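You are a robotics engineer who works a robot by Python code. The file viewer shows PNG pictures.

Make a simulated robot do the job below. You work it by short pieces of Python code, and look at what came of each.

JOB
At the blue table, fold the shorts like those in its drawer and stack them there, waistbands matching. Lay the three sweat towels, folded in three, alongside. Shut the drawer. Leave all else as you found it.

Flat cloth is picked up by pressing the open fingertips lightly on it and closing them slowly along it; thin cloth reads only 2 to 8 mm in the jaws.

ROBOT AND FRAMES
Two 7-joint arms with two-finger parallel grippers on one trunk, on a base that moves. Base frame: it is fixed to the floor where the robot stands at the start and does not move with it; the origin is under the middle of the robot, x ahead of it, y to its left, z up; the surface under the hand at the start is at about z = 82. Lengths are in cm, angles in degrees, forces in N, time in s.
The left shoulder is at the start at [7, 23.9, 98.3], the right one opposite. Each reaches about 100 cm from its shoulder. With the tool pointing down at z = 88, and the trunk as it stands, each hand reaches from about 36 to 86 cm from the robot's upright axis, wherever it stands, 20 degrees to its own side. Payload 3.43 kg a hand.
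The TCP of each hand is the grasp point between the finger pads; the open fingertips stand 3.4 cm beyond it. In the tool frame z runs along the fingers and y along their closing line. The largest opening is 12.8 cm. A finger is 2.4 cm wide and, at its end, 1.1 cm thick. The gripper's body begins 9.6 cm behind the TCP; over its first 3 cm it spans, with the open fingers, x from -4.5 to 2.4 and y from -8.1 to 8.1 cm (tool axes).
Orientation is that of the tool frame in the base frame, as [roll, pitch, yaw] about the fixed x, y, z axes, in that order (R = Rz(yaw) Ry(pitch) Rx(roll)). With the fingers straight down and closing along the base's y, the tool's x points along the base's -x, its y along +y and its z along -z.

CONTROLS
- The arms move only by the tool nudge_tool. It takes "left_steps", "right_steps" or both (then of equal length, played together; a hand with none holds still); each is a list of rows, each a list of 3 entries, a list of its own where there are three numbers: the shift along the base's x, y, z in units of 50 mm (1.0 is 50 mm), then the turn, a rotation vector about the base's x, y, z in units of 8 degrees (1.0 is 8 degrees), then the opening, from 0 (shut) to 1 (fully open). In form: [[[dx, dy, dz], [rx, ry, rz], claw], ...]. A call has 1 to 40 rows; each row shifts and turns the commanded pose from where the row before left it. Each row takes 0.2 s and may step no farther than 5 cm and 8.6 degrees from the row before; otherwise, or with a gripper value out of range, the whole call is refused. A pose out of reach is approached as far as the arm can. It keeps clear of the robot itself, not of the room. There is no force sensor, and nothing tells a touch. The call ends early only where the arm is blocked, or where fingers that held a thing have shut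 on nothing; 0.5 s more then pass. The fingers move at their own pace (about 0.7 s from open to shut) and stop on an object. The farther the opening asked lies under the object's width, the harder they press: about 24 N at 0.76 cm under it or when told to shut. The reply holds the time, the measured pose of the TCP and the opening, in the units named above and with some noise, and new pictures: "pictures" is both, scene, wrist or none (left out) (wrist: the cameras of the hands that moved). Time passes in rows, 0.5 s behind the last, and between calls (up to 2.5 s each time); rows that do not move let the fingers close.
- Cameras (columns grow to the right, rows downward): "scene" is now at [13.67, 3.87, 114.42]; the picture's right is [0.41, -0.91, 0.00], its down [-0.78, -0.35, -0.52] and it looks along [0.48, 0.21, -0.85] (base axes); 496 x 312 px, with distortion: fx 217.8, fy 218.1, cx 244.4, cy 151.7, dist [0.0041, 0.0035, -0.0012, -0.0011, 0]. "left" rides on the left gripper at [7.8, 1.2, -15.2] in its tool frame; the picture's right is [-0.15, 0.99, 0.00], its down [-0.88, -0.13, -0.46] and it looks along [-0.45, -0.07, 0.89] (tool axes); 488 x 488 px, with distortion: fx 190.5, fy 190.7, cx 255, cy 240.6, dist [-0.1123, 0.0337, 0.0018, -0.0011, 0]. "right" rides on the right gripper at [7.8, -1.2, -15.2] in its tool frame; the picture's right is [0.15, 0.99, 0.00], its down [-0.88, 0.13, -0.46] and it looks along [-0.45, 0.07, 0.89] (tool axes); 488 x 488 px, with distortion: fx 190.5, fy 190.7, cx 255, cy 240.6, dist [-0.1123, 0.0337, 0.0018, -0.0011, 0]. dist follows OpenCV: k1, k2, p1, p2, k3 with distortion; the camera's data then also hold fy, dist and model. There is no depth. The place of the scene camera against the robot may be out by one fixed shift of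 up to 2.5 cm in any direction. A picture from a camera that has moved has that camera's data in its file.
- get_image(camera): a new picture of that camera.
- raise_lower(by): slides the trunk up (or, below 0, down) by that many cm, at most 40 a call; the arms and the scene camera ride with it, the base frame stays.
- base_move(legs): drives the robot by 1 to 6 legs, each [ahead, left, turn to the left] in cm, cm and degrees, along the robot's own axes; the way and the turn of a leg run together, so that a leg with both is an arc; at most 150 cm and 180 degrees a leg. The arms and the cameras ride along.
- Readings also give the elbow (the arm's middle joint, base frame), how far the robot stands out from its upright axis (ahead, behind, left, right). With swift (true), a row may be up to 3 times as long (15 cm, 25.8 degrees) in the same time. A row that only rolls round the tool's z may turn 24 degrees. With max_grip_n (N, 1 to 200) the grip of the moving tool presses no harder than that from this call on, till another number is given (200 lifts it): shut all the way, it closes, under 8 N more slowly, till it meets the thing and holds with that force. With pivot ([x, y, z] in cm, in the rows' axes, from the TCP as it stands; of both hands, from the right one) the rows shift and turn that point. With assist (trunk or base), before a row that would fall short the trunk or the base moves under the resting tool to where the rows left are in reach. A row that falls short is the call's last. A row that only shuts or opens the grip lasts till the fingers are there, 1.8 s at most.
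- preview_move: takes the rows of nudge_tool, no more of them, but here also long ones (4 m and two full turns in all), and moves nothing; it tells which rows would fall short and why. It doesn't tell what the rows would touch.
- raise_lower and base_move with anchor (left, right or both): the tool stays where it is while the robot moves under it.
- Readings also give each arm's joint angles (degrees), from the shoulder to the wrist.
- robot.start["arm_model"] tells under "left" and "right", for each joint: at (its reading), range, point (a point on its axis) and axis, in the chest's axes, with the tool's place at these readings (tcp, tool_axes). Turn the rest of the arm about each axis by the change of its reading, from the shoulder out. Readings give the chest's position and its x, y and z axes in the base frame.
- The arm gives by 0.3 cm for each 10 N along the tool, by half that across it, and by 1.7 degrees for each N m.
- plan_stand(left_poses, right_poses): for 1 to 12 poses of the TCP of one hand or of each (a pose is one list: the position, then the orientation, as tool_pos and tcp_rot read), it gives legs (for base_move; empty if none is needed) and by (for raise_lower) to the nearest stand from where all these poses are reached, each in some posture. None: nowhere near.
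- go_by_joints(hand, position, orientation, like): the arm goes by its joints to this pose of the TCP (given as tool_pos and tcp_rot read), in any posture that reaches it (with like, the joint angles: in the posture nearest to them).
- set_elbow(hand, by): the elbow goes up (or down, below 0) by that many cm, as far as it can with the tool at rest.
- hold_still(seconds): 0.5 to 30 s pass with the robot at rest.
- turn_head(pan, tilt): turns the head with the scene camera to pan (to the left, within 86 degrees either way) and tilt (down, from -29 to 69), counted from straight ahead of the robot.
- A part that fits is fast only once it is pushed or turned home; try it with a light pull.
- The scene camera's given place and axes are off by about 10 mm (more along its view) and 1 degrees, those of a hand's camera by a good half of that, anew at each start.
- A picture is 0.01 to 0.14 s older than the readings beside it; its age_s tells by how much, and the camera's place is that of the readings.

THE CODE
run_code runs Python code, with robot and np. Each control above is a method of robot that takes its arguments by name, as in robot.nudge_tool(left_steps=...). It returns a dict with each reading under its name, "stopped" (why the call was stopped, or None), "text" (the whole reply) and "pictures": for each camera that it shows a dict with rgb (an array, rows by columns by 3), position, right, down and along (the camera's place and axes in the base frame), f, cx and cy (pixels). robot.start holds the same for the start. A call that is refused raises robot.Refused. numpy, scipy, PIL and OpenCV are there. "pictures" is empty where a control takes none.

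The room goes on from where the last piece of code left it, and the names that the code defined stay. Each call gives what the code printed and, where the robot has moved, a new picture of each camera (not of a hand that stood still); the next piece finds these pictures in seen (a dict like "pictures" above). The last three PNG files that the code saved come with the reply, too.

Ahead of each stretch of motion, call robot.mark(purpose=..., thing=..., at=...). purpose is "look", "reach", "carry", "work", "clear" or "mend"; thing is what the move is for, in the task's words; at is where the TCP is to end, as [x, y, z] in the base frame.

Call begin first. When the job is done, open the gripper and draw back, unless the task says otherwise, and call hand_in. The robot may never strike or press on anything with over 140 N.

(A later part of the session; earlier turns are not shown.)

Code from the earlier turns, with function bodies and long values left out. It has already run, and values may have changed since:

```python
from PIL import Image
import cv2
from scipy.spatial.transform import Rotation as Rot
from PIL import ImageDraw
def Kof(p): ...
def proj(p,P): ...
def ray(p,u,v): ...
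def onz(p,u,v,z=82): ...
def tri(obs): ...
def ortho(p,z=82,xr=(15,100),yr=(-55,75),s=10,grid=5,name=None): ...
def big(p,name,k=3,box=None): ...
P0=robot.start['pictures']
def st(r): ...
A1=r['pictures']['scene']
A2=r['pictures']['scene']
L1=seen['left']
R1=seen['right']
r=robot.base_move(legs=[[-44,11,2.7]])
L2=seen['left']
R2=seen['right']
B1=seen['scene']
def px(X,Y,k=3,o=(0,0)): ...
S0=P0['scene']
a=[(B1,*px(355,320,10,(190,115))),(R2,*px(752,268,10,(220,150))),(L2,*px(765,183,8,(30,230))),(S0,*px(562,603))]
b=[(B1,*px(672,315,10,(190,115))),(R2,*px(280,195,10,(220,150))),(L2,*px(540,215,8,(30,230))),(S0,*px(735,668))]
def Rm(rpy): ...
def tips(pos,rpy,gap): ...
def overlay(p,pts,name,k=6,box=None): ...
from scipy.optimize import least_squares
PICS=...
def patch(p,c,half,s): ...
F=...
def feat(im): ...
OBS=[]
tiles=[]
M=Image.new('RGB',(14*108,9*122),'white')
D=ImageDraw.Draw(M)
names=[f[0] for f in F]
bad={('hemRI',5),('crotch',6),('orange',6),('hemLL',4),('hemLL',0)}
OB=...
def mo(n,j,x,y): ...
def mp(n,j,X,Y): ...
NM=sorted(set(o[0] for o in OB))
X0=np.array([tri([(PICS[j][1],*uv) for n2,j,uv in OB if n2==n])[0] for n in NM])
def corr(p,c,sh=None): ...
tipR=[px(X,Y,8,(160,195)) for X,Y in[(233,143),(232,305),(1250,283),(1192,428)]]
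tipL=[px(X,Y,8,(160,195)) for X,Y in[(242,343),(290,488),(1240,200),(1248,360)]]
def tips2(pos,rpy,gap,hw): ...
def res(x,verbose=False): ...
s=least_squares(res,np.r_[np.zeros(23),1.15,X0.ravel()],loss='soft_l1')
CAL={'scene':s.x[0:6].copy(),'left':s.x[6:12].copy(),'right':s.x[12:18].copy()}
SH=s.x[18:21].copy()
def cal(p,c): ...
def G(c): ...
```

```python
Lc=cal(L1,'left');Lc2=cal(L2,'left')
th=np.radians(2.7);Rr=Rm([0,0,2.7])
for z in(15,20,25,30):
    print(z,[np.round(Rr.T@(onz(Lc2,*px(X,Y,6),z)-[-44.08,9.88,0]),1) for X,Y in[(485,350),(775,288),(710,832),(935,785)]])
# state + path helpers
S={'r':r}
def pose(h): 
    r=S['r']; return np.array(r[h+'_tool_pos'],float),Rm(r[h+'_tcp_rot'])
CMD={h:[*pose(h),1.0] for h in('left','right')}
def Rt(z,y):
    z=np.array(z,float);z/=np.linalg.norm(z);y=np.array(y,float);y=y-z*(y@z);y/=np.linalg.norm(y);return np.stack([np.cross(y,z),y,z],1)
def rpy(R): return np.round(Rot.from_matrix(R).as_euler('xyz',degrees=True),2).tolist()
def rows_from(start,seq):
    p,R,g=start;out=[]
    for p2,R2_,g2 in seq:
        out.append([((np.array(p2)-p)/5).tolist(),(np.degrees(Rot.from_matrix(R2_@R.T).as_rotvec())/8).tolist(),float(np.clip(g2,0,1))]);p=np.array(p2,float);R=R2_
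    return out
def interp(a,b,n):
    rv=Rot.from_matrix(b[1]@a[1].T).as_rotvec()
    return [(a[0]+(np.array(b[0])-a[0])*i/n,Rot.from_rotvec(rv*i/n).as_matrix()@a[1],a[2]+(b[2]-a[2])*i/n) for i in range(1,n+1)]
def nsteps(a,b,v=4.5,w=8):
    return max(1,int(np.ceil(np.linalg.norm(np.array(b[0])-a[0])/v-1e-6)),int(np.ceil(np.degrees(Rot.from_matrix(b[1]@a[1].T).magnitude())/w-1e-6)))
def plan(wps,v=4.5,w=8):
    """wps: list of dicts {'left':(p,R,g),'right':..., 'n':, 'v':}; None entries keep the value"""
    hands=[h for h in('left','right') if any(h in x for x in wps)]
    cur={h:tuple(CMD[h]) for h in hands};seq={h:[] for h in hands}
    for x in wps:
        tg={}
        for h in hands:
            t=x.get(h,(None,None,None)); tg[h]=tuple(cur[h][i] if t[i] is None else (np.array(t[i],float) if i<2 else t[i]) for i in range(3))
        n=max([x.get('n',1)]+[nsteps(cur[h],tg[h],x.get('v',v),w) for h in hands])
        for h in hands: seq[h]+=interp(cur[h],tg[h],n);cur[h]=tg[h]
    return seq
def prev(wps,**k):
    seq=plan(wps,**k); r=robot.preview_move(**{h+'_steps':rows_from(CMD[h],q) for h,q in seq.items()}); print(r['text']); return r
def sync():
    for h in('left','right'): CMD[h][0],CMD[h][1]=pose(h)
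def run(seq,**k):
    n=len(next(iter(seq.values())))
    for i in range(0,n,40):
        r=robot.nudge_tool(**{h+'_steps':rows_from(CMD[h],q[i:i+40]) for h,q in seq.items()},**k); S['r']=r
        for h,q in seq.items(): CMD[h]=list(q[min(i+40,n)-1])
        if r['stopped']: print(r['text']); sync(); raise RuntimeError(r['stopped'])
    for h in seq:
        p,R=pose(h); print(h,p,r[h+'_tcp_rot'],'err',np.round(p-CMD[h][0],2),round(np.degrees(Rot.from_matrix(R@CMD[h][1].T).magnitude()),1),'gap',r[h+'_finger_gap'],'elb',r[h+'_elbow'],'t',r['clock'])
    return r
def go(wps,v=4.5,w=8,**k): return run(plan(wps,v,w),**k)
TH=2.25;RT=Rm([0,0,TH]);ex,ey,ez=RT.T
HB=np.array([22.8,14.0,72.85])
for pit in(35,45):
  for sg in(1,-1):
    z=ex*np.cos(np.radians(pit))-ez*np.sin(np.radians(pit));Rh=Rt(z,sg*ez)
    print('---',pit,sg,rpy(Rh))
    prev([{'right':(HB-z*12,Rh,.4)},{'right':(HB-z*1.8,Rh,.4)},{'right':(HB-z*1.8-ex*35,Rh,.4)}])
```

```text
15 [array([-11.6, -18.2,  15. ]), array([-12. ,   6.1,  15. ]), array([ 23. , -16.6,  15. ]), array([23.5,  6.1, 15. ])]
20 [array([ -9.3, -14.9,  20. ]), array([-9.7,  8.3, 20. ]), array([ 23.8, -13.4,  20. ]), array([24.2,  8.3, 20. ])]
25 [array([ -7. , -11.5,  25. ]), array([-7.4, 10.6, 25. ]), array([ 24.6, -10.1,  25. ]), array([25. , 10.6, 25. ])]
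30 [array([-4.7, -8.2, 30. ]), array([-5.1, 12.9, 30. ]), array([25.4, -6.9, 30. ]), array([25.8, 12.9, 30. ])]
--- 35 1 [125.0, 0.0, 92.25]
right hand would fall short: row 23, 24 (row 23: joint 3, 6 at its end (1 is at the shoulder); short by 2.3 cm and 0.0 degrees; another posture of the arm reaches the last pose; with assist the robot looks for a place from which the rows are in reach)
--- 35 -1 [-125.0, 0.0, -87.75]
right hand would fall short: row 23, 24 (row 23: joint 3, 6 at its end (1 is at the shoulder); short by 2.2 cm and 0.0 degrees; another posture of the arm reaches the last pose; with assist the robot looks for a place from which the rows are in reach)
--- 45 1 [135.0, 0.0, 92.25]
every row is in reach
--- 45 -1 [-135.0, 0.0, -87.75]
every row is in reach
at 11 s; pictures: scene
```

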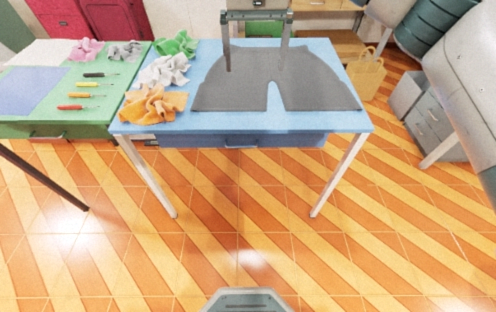

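```python
AM=robot.start['arm_model']
def fk(h,q,r=None):
    r=r or S['r'];m=AM[h];R=np.eye(3);t=np.zeros(3);pts=[];axs=[]
    for i in range(7):
        a=R@np.array(m['axis'][i]);a/=np.linalg.norm(a);p=R@np.array(m['point'][i])+t
        Ri=Rot.from_rotvec(a*np.radians(q[i]-m['at'][i])).as_matrix();R=Ri@R;t=Ri@(t-p)+p;pts.append(p);axs.append(a)
    C=np.array(r['chest axes']).T;c=np.array(r['chest position'])
    return C@(R@np.array(m['tcp'])+t)+c,C@R@np.array(m['tool_axes']).T,np.array(pts)@C.T+c,np.array(axs)@C.T
def ikpath(h,seq,q=None,r=None):
    q=np.array((r or S['r'])[h+'_joint angles'] if q is None else q,float);rg=np.array(AM[h]['range']);out=[]
    for p,R,_ in seq:
        for it in range(25):
            p0,R0,pts,axs=fk(h,q,r);e=np.r_[p-p0,20*Rot.from_matrix(R@R0.T).as_rotvec()]
            J=np.r_[np.cross(axs,p0-pts).T,20*axs.T];Ji=J.T@np.linalg.inv(J@J.T+.5*np.eye(6))
            u=(q-rg.mean(1))/(np.ptp(rg,axis=1)/2)
            q=np.clip(q+np.degrees(Ji@e+(np.eye(7)-Ji@J)@(-.01*u**7)),rg[:,0],rg[:,1])
        out.append((q.copy(),np.linalg.norm(e),pts))
    return out
B1c=cal(B1,'scene')
print(tri([(B1c,*px(355,245,10,(190,115))),(Lc2,*px(805,250,8,(30,230)))]),tri([(B1c,*px(672,245,10,(190,115))),(Lc2,*px(590,285,8,(30,230)))]))
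print('drawer corners', tri([(B1c,*px(481,442)),(Lc2,*px(1380,132,8,(30,230)))]), tri([(B1c,*px(970,441)),(Lc2,*px(210,288,8,(30,230)))]))
for sg in(1,-1):
    pit=42;z=ex*np.cos(np.radians(pit))-ez*np.sin(np.radians(pit));Rh=Rt(z,sg*ez)
    sq=plan([{'right':(HB-z*12,Rh,.4)},{'right':(HB-z*1.8,Rh,.4)},{'right':(HB-z*1.8-ex*40,Rh,.4)}])['right']
    for q,e,pts in ikpath('right',sq)[::4]: print(sg,np.round(q),round(e,1),np.round(pts[3]),np.round(pts[5]))
```

```text
(array([26.17, 20.49, 72.89]), [array([-0.1,  0.2]), array([-0.1,  0.2])]) (array([27.16,  8.26, 72.4 ]), [array([ 0. , -0.1]), array([ 0. , -0.1])])
drawer corners (array([25.34, 47.03, 68.13]), [array([-0.1,  0.2]), array([-0. ,  0.2])]) (array([ 28.01, -18.59,  67.74]), [array([ 0., -0.]), array([ 0., -0.])])
1 [  94.   15.  -81.   76.  -90.   97. -111.] 0.0 [  7. -19. 122.] [ 24.   9. 128.]
1 [  88.   23.  -86.  101. -107.   81.  -68.] 0.0 [  5. -25. 117.] [ 14.   7. 119.]
1 [  78.   23.  -92.  115. -137.   82.  -24.] 0.0 [  5. -25. 110.] [  5.   9. 108.]
1 [  69.   15. -103.  116. -163.   96.   15.] 0.0 [  3. -20. 102.] [-4. 13. 97.]
1 [  71.   12. -114.  104. -164.   84.   23.] 0.0 [  4. -18. 103.] [-1. 13. 90.]
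1 [  70.    2. -128.  124. -162.  108.   46.] 0.0 [  4. -10. 102.] [-18.  12.  90.]
1 [  67.  -23. -147.  132. -138.  115.   90.] 5.6 [ -2.   7. 101.] [-34.  11.  89.]
-1 [  96.   12.  -84.   74.  -91.  100. -124.] 0.0 [  7. -17. 123.] [ 23.  12. 128.]
-1 [  96.   13.  -97.   94. -103.   91. -131.] 0.0 [  7. -18. 122.] [ 14.  15. 119.]
-1 [  95.   10. -113.  108. -124.   84. -134.] 0.0 [  7. -16. 121.] [  4.  16. 108.]
-1 [  92.    4. -130.  116. -150.   83. -136.] 0.0 [  7. -12. 117.] [-4. 13. 97.]
-1 [  85.    3. -133.  104. -155.   77. -137.] 0.0 [  7. -11. 112.] [-1. 13. 90.]
-1 [  78.   -5. -136.  124. -155.  104. -122.] 0.0 [  5.  -5. 107.] [-18.  12.  90.]
-1 [  67.  -23. -147.  132. -138.  115.  -90.] 5.6 [ -2.   7. 101.] [-34.  11.  89.]
at 11 s; pictures: none, as the robot has not moved
```

```python
pit=48;zh=ex*np.cos(np.radians(pit))-ez*np.sin(np.radians(pit));Rh=Rt(zh,-ez)
robot.mark(purpose='reach',thing='drawer handle',at=(HB-zh*1.7).tolist())
Rmid=interp(CMD['right'],(HB,Rh,0),3)[1][1]
r=go([{'right':([15.5,12.5,94],Rmid,.5)},{'right':(HB-zh*9,Rh,.25)}])
p=G('right');overlay(p,[HB+ey*d for d in(-6,-3,0,3,6)]+list(tips2(r['right_tool_pos'],r['right_tcp_rot'],r['right_finger_gap'],1.12)),'a1.png',3)
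```

```text
right [16.88 13.64 79.54] [-138.1, -0.3, -87.6] err [ 0.1  -0.12  0.  ] 0.3 gap 3.2 elb [6.5, -16.9, 112.3] t 14.8
at 15 s; pictures: scene, right, a1.png
```

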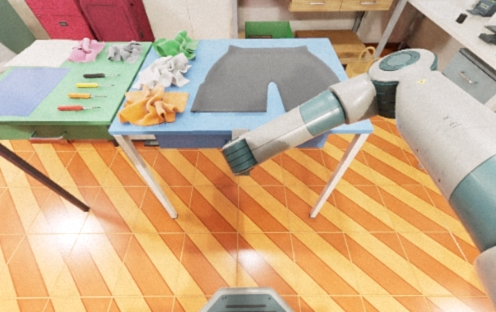

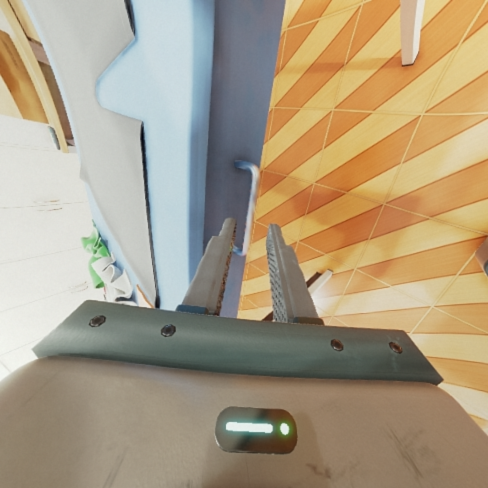

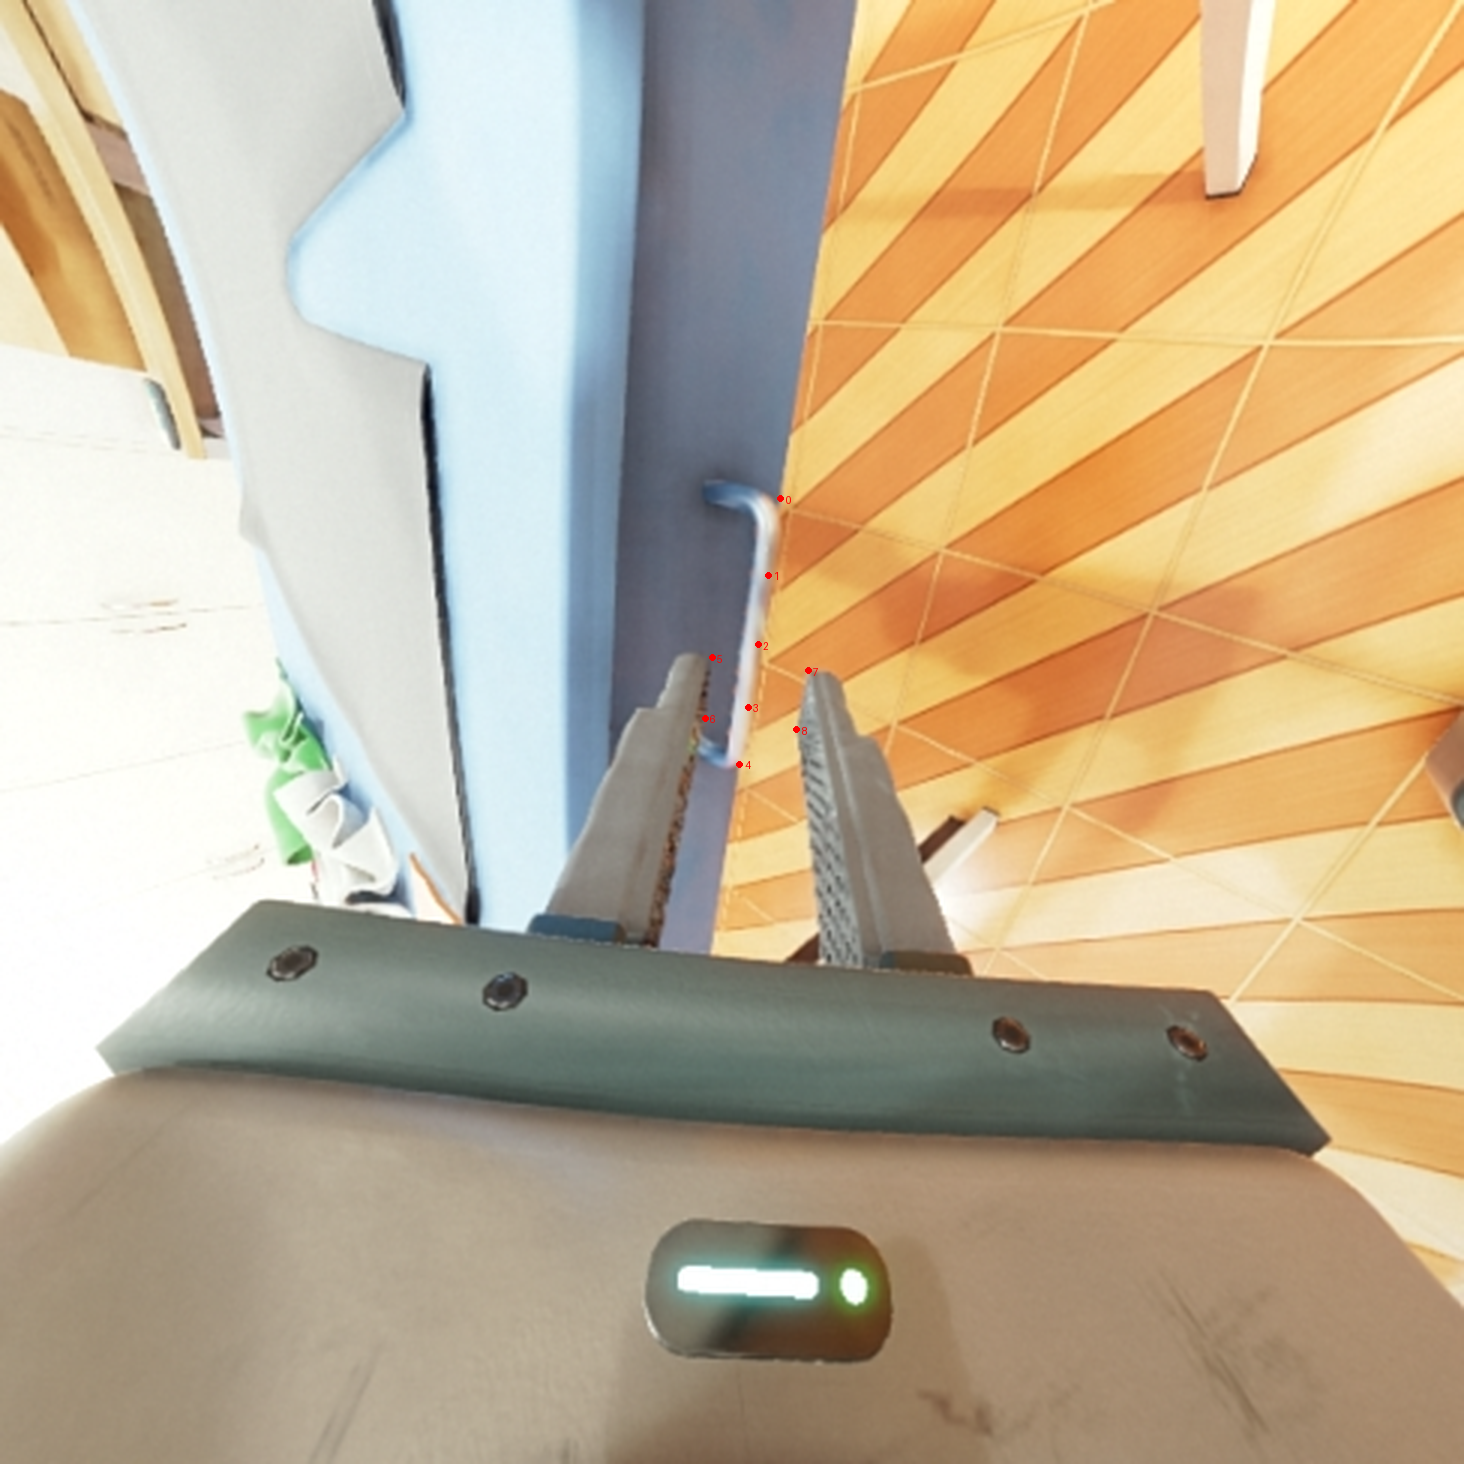

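```python
R3=p
HB2=HB-Rh[:,1]*0.28;GH=HB2-zh*1.6
r=go([{'right':(GH,Rh,.25),'v':2.5},{'right':(None,None,0)}])
if r['right_finger_gap']>0.4:
    robot.mark(purpose='work',thing='drawer',at=(GH-ex*26).tolist())
    r=go([{'right':(GH-ex*2,None,0),'v':1},{'right':(GH-ex*26,None,0),'v':2.5}])
print(r['right_joint angles'])
p=G('scene');big(p,'a1.png')
```

```text
right [21.92 13.78 74.27] [-138.2, -0.1, -87.6] err [-0.02 -0.19  0.04] 0.3 gap 0.96 elb [6.4, -15.3, 110.7] t 16.3
right [-3.91 12.8  74.27] [-138.1, -0.1, -87.6] err [ 0.13 -0.15  0.04] 0.2 gap 0.99 elb [4.5, -7.8, 104.5] t 19.3
[74.3, -1.8, -130.8, 128.8, -153.9, 106.0, -126.1]
at 19 s; pictures: scene, right, a1.png
```

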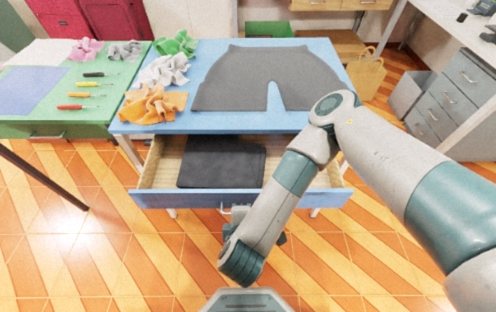

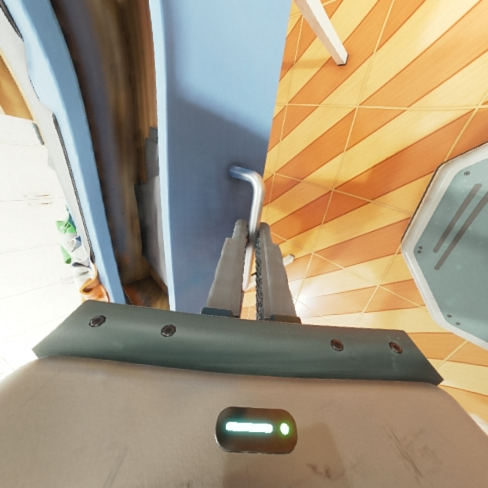

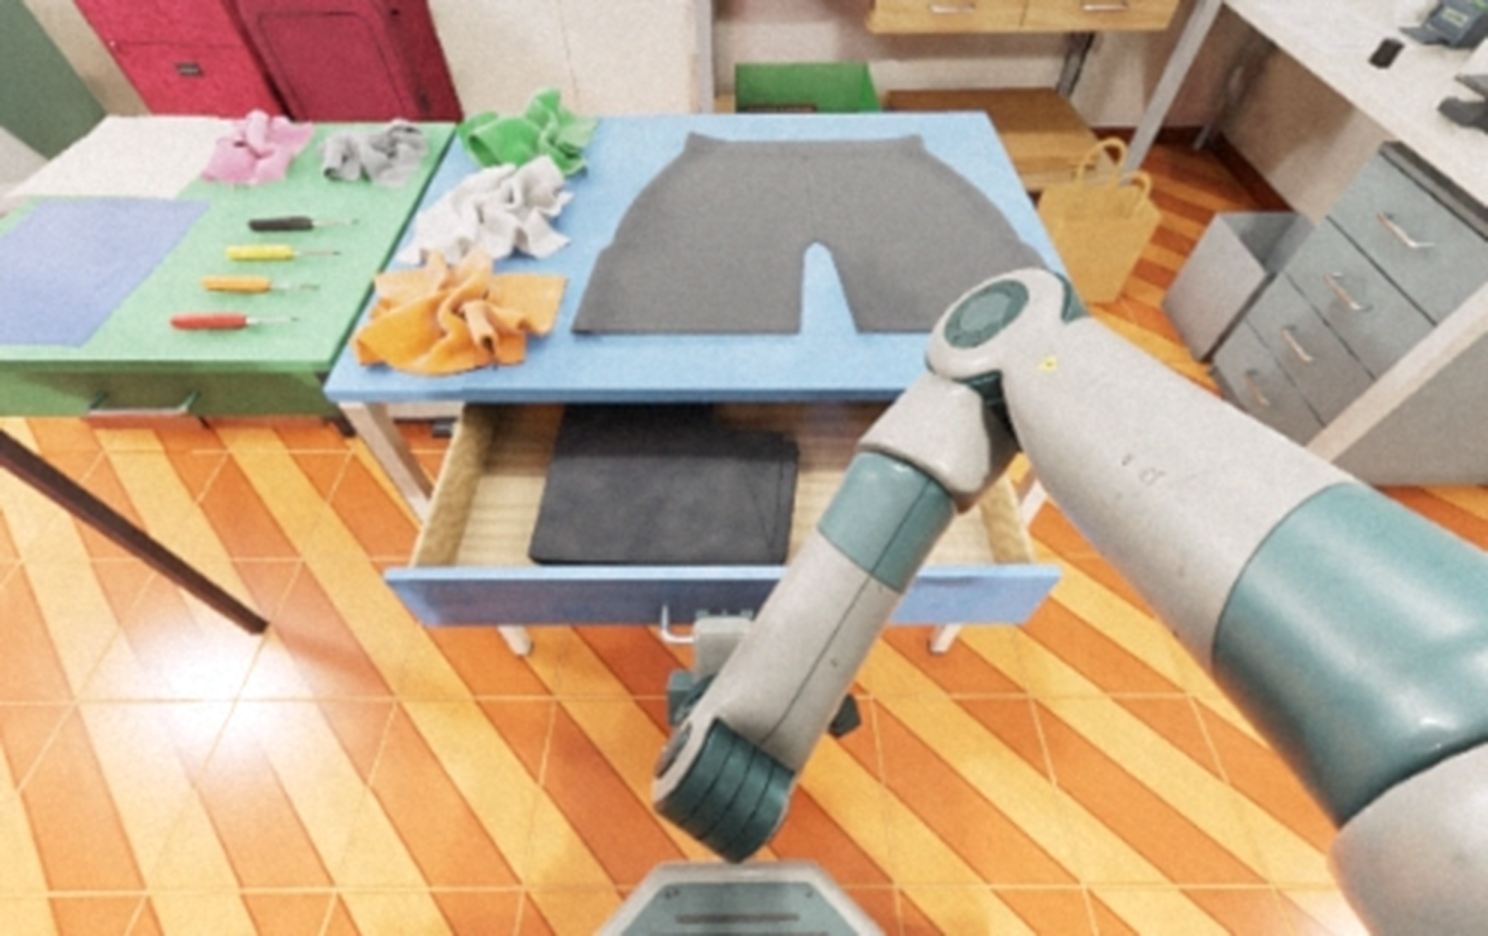

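```python
def GA(c,n=6):
    ps=[G(c) for _ in range(n)];q=dict(ps[-1]);q['rgb']=np.mean([x['rgb'] for x in ps],0).round().astype(np.uint8)
    for k in('position','right','down','along'): q[k]=np.mean([x[k] for x in ps],0)
    return q
def gam(p,g=.55):
    q=dict(p);q['rgb']=(255*(p['rgb']/255.)**g).astype(np.uint8);return q
D1=GA('scene',10);big(gam(D1),'a1.png',10,(150,120,290,200));ortho(gam(D1),z=71,xr=(-5,45),yr=(-25,55),s=16,name='o1.png')
big(gam(GA('left')),'a2.png',5,(0,150,260,330))
```

```text
at 19 s; pictures: a1.png, o1.png, a2.png
```

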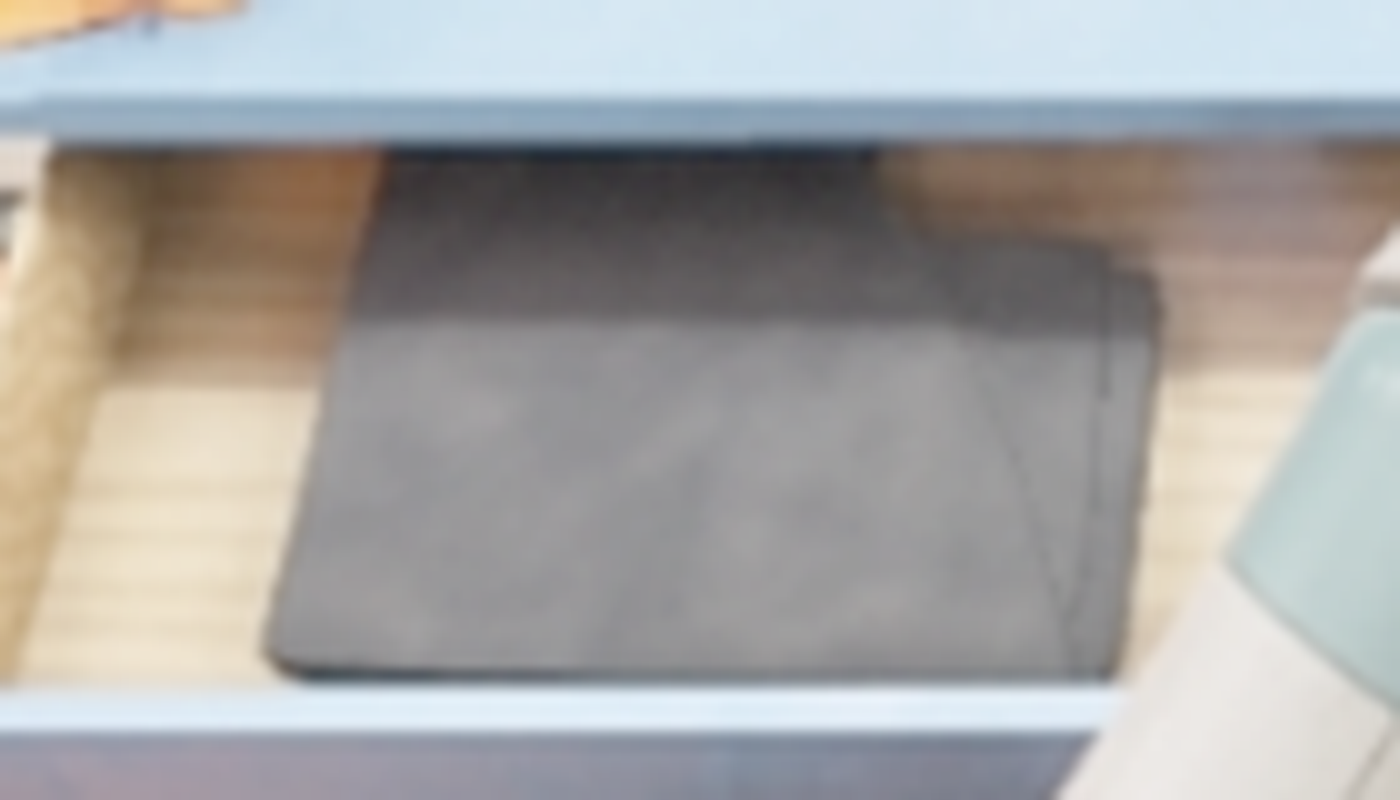

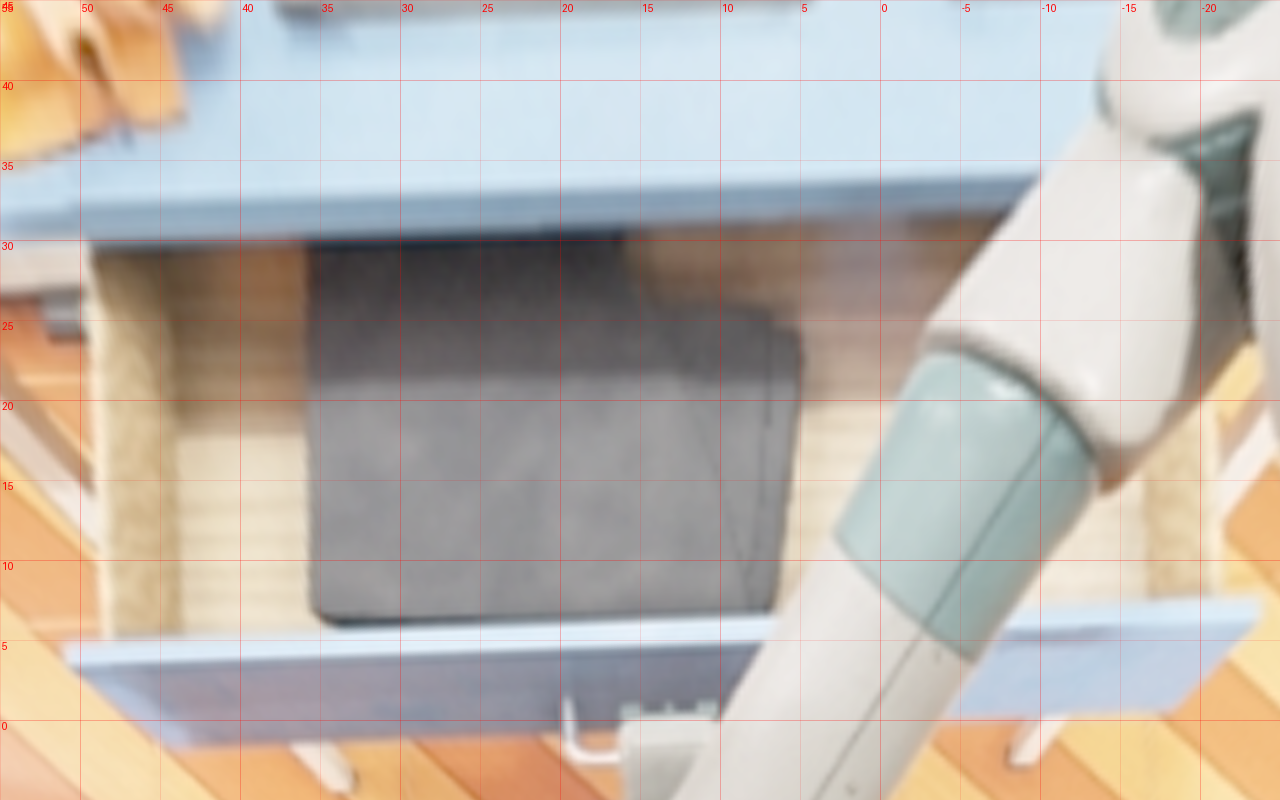

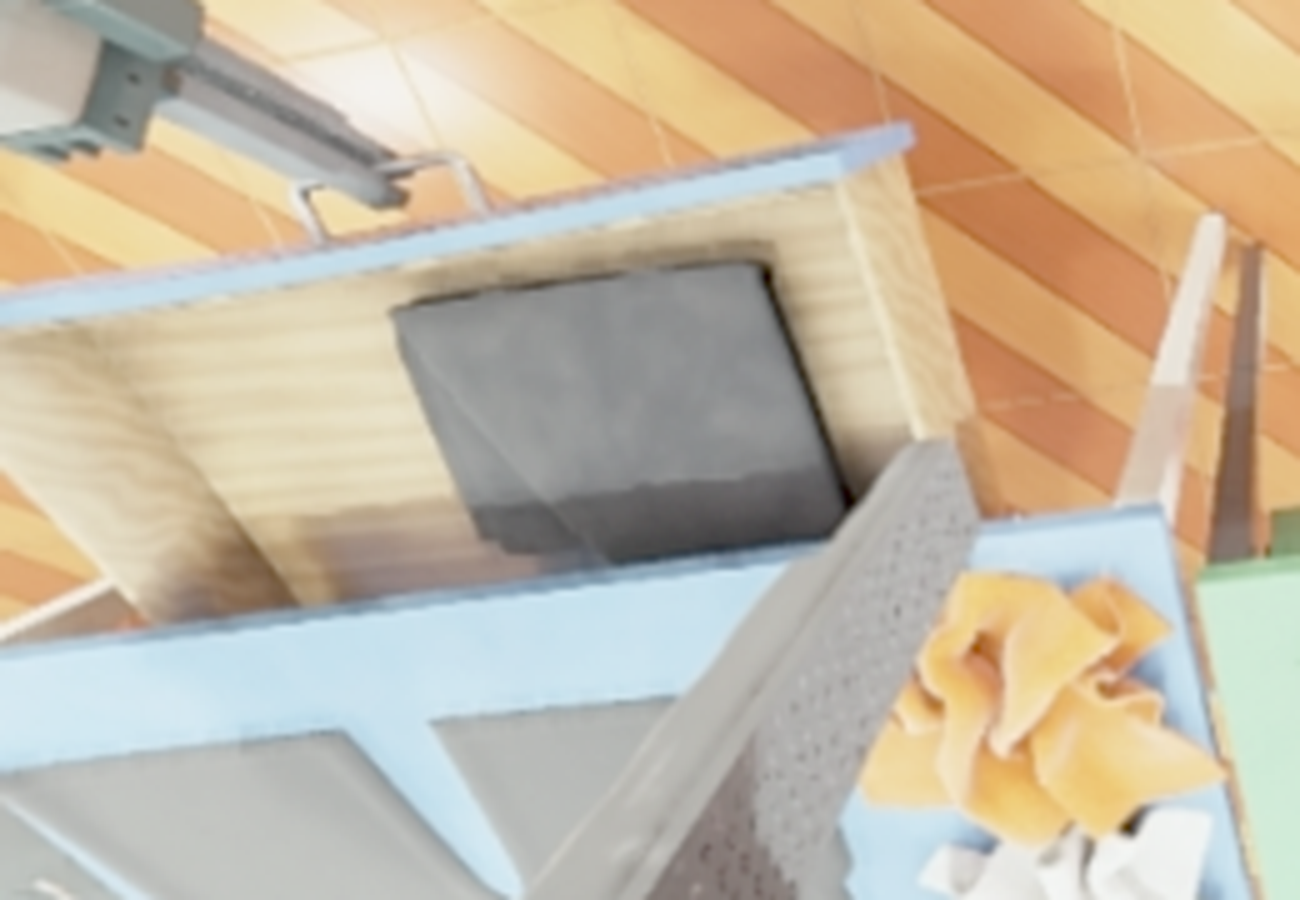

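```python
R4=GA('right');big(gam(R4,.45),'a1.png',4,(20,0,220,330))
q=gam(R4,.45)
ortho(q,z=69,xr=(-5,70),yr=(-30,55),s=12,name='o1.png')
```

```text
at 19 s; pictures: a1.png, o1.png
```

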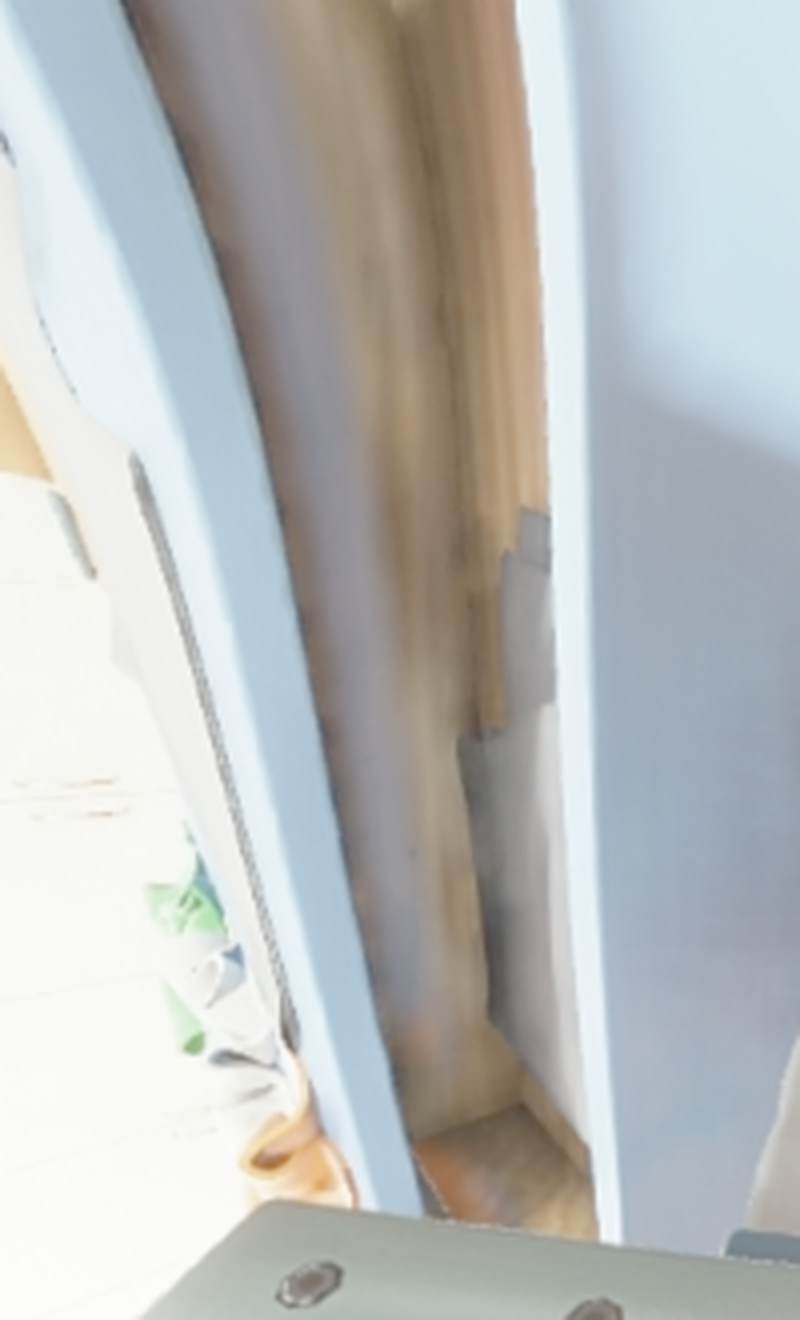

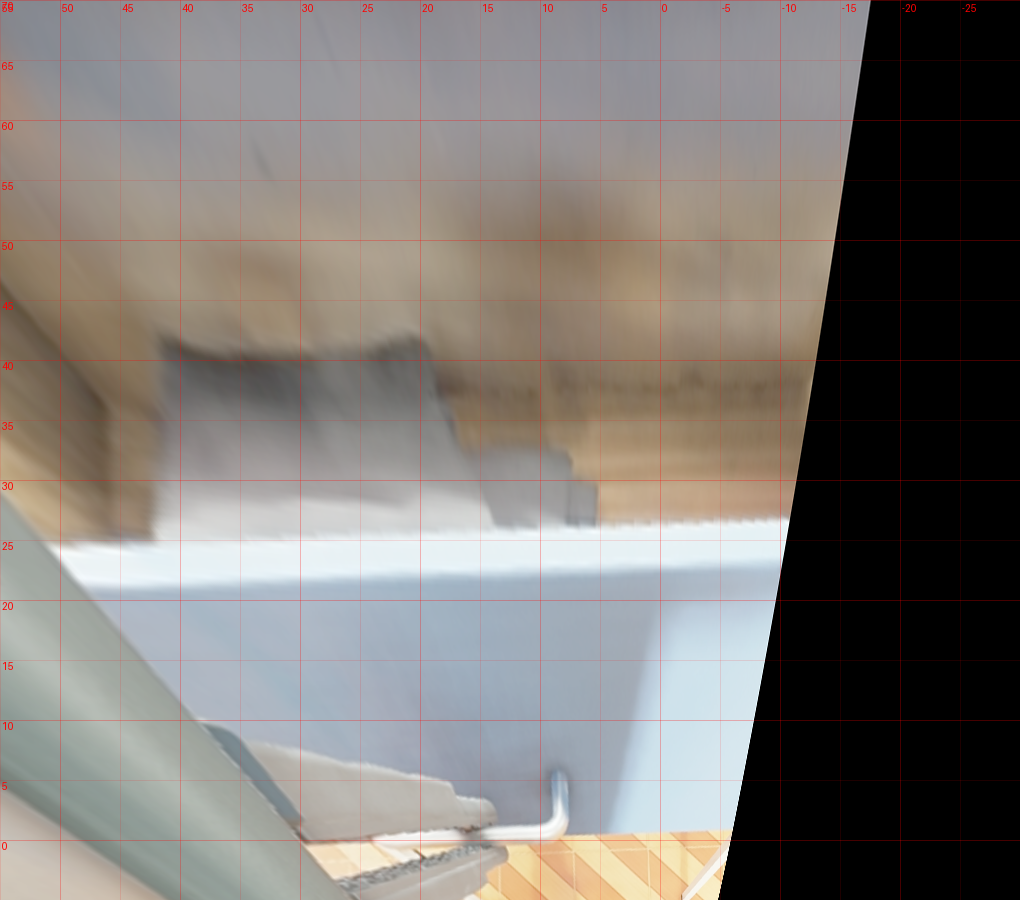

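```python
def hpose(d,pit):
    z=ex*np.cos(np.radians(pit))-ez*np.sin(np.radians(pit));return (HB2-ex*d-z*1.6,Rt(z,-ez),0)
print([ (np.round(q),round(e,1)) for q,e,_ in ikpath('right',plan([{'right':hpose(30,54)},{'right':hpose(36,62)}])['right'])])
robot.mark(purpose='work',thing='drawer',at=hpose(33,57)[0].tolist())
for d,pit in[(30,54),(31.5,55.5),(33,57)]:
    r=go([{'right':hpose(d,pit),'v':.6}]);err=(pose('right')[0]-CMD['right'][0])@ex;DO=d
    if err>.35 or r['right_finger_gap']<.7: break
print(DO,r['right_joint angles'])
D2=GA('scene');ortho(gam(D2),z=71,xr=(-15,45),yr=(-25,55),s=16,name='o1.png')
```

```text
[(array([  74.,   -3., -129.,  131., -149.,  105., -124.]), np.float64(0.0)), (array([  73.,   -4., -129.,  134., -145.,  105., -121.]), np.float64(0.0)), (array([  72.,   -6., -128.,  135., -142.,  104., -119.]), np.float64(0.0))]
right [-7.8  12.65 74.41] [-144.0, -0.2, -87.6] err [ 0.11 -0.14  0.08] 0.2 gap 0.99 elb [4.3, -6.0, 105.01] t 21.3
right [-9.22 12.6  74.44] [-145.5, -0.3, -87.6] err [ 0.15 -0.14  0.08] 0.3 gap 0.99 elb [4.1, -5.6, 104.5] t 22.6
right [-10.71  12.55  74.47] [-146.9, -0.3, -87.6] err [ 0.13 -0.13  0.09] 0.4 gap 0.99 elb [3.7, -5.1, 103.9] t 23.6
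33 [73.1, -5.5, -129.8, 134.1, -145.6, 106.3, -119.9]
at 24 s; pictures: scene, right, o1.png
```

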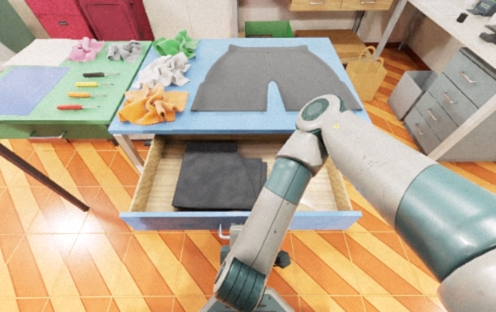

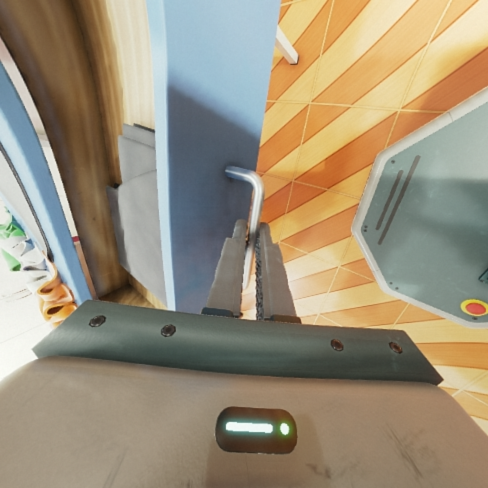

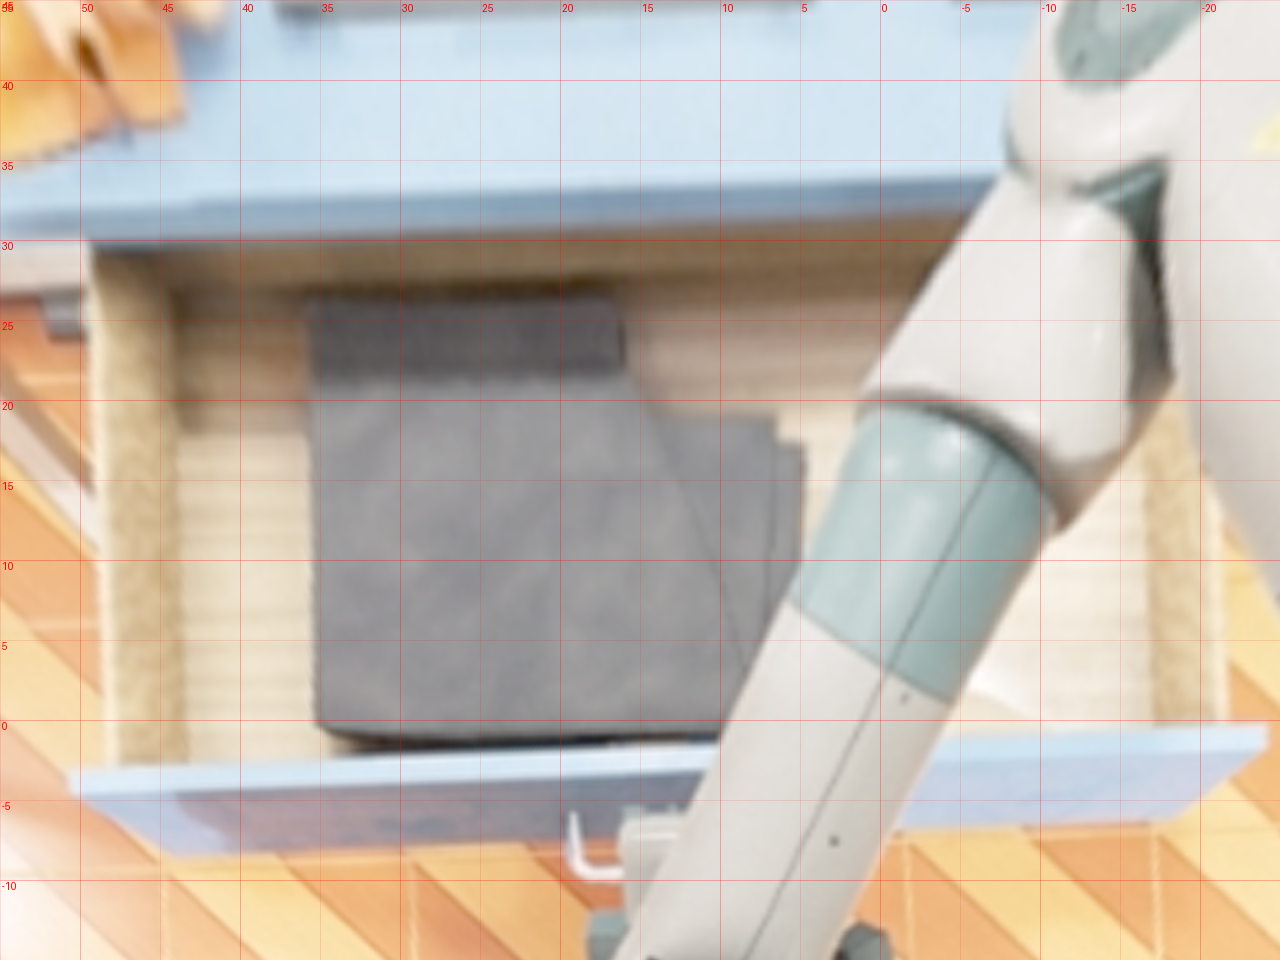

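```python
robot.mark(purpose='work',thing='drawer',at=hpose(37,61)[0].tolist())
for d,pit in[(34.3,58.5),(35.6,60),(37,61.5)]:
    r=go([{'right':hpose(d,pit),'v':.5}]);err=(pose('right')[0]-CMD['right'][0])@ex;DO=d
    if err>.3 or r['right_finger_gap']<.7 or r['right_finger_gap']>1.15: break
print(DO,r['right_joint angles'])
D2=GA('scene');ortho(gam(D2),z=71,xr=(-15,45),yr=(-25,55),s=16,name='o1.png')
```

```text
right [-11.94  12.49  74.5 ] [-148.7, -0.2, -87.4] err [ 0.16 -0.14  0.1 ] 0.4 gap 0.99 elb [3.6, -4.9, 103.5] t 24.6
right [-13.2   12.44  74.53] [-150.0, -0.1, -87.4] err [ 0.16 -0.14  0.11] 0.4 gap 0.99 elb [3.2, -4.8, 102.6] t 25.6
right [-14.56  12.39  74.56] [-151.2, -0.2, -87.5] err [ 0.17 -0.14  0.12] 0.4 gap 0.99 elb [3.1, -2.9, 103.6] t 26.7
37 [72.6, -8.4, -130.2, 136.6, -141.7, 105.7, -115.2]
at 27 s; pictures: scene, right, o1.png
```

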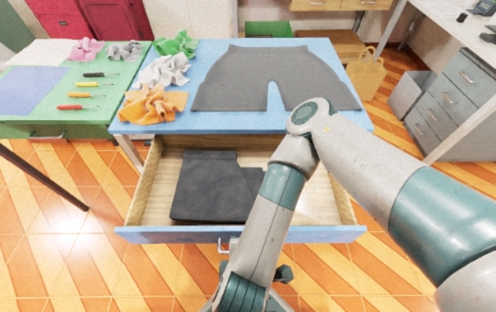

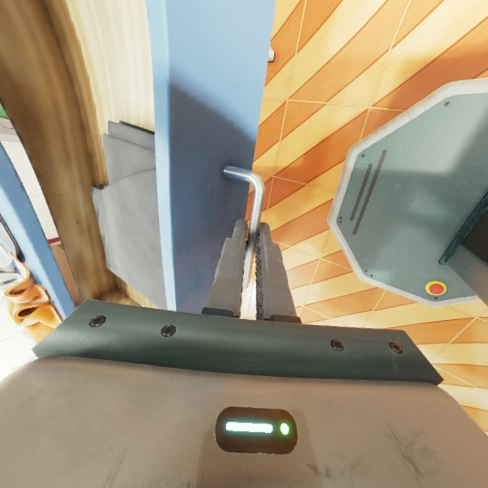

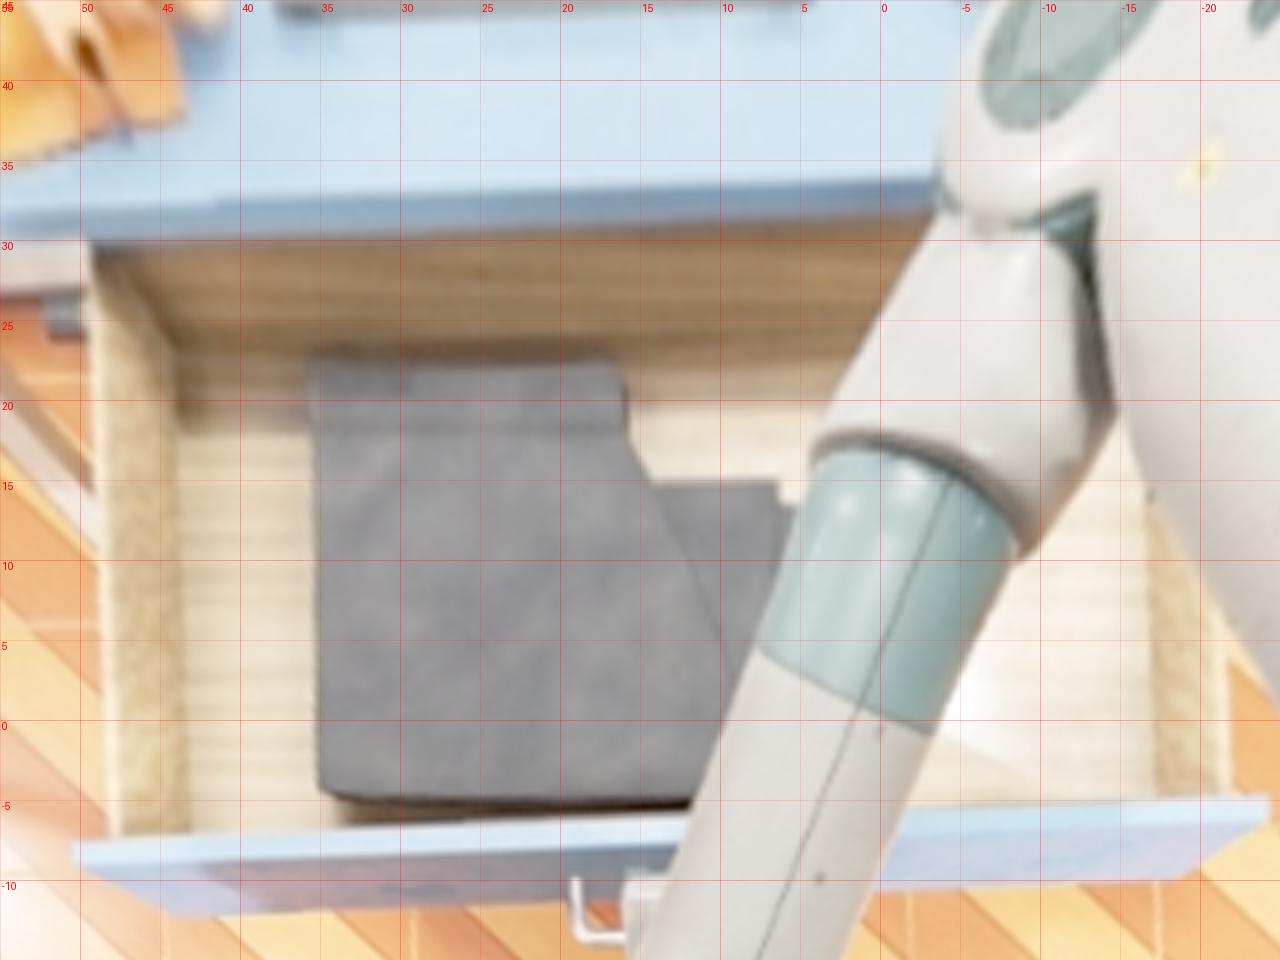

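```python
for n,(X,Y) in dict(deskleg=(1268,500),cab1=(1322,486),cab2=(1213,372),bin=(1205,358),bag=(1115,300),legR=(937,652),legL=(522,652),greenleg=(260,632)).items(): print(n,onz(B1c,*px(X,Y),0))
RD=Rt([0,0,-1],ey)
def Rdn(yaw=0,tilt=0,tdir=0):
    """tool down, closing along table-y turned by yaw; fingers lean by tilt toward table direction tdir"""
    R=Rm([0,0,yaw])@RD; ax=Rm([0,0,TH+tdir])@np.array([0,-1,0.]); return Rot.from_rotvec(ax*np.radians(tilt)).as_matrix()@R
p0,R0,_=CMD['right'];zz=R0[:,2]
W=[{'right':(None,None,.25)},{'right':(p0-zz*5,None,.25)},{'right':([-10,8,88],interp(CMD['right'],(p0,RD,0),3)[0][1],.5)},{'right':([10,12,96],RD,1)}]
prev(W)
print([ (np.round(q),round(e,1)) for q,e,_ in ikpath('right',plan(W)['right'])][::3])
```

```text
deskleg [  67.35 -117.91    0.  ]
cab1 [  72.07 -133.26    0.  ]
cab2 [ 112.26 -122.66    0.  ]
bin [ 118.09 -122.7     0.  ]
bag [ 144.33 -104.75    0.  ]
legR [ 25.51 -29.89   0.  ]
legL [22.55 58.85  0.  ]
greenleg [ 25.15 116.94   0.  ]
right hand would fall short: row 2, 3 (row 2: the arm would meet the robot's body; short by 2.0 cm and 0.0 degrees; another posture of the arm reaches the last pose; with assist the robot looks for a place from which the rows are in reach)
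[(array([  73.,   -9., -130.,  136., -141.,  104., -115.]), np.float64(0.0)), (array([  79.,   -9., -122.,  144., -129.,  107., -104.]), np.float64(0.0)), (array([  90.,    5., -109.,  144., -113.,   98.,  -97.]), np.float64(0.7)), (array([  95.,   13., -103.,  132., -102.,   89.,  -97.]), np.float64(0.0)), (array([ 96.,  17., -98., 116., -91.,  85., -96.]), np.float64(0.0))]
at 27 s; pictures: scene
```

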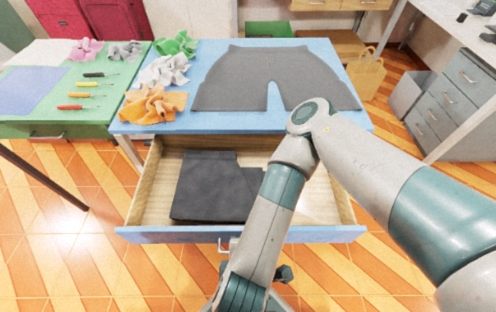

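```python
R75=hpose(37,76)[1];bar=HB2-ex*37
W=[{'right':(None,None,.2)},{'right':(bar-R75[:,2]*5-ex*.2,R75,.2),'n':3},{'right':([-14,12,87],hpose(37,90)[1],.3)},{'right':([10,12,95],RD,1)}]
rr=prev(W)
if 'every row' in rr['text']:
    robot.mark(purpose='clear',thing='drawer handle',at=[10,12,95])
    r=go(W)
    R5=GA('right');D3=GA('scene');big(gam(R5),'a1.png');ortho(gam(R5),z=71.5,xr=(-15,35),yr=(-25,55),s=16,name='o1.png');ortho(gam(D3),z=71.5,xr=(-15,35),yr=(-25,55),s=16,name='o2.png')
```

```text
every row is in reach
right [10.06 11.86 95.26] [-179.9, -0.2, -177.9] err [ 0.06 -0.14  0.26] 0.3 gap 12.77 elb [6.1, -21.9, 121.1] t 31.4
at 31 s; pictures: scene, right, a1.png, o1.png, o2.png
```

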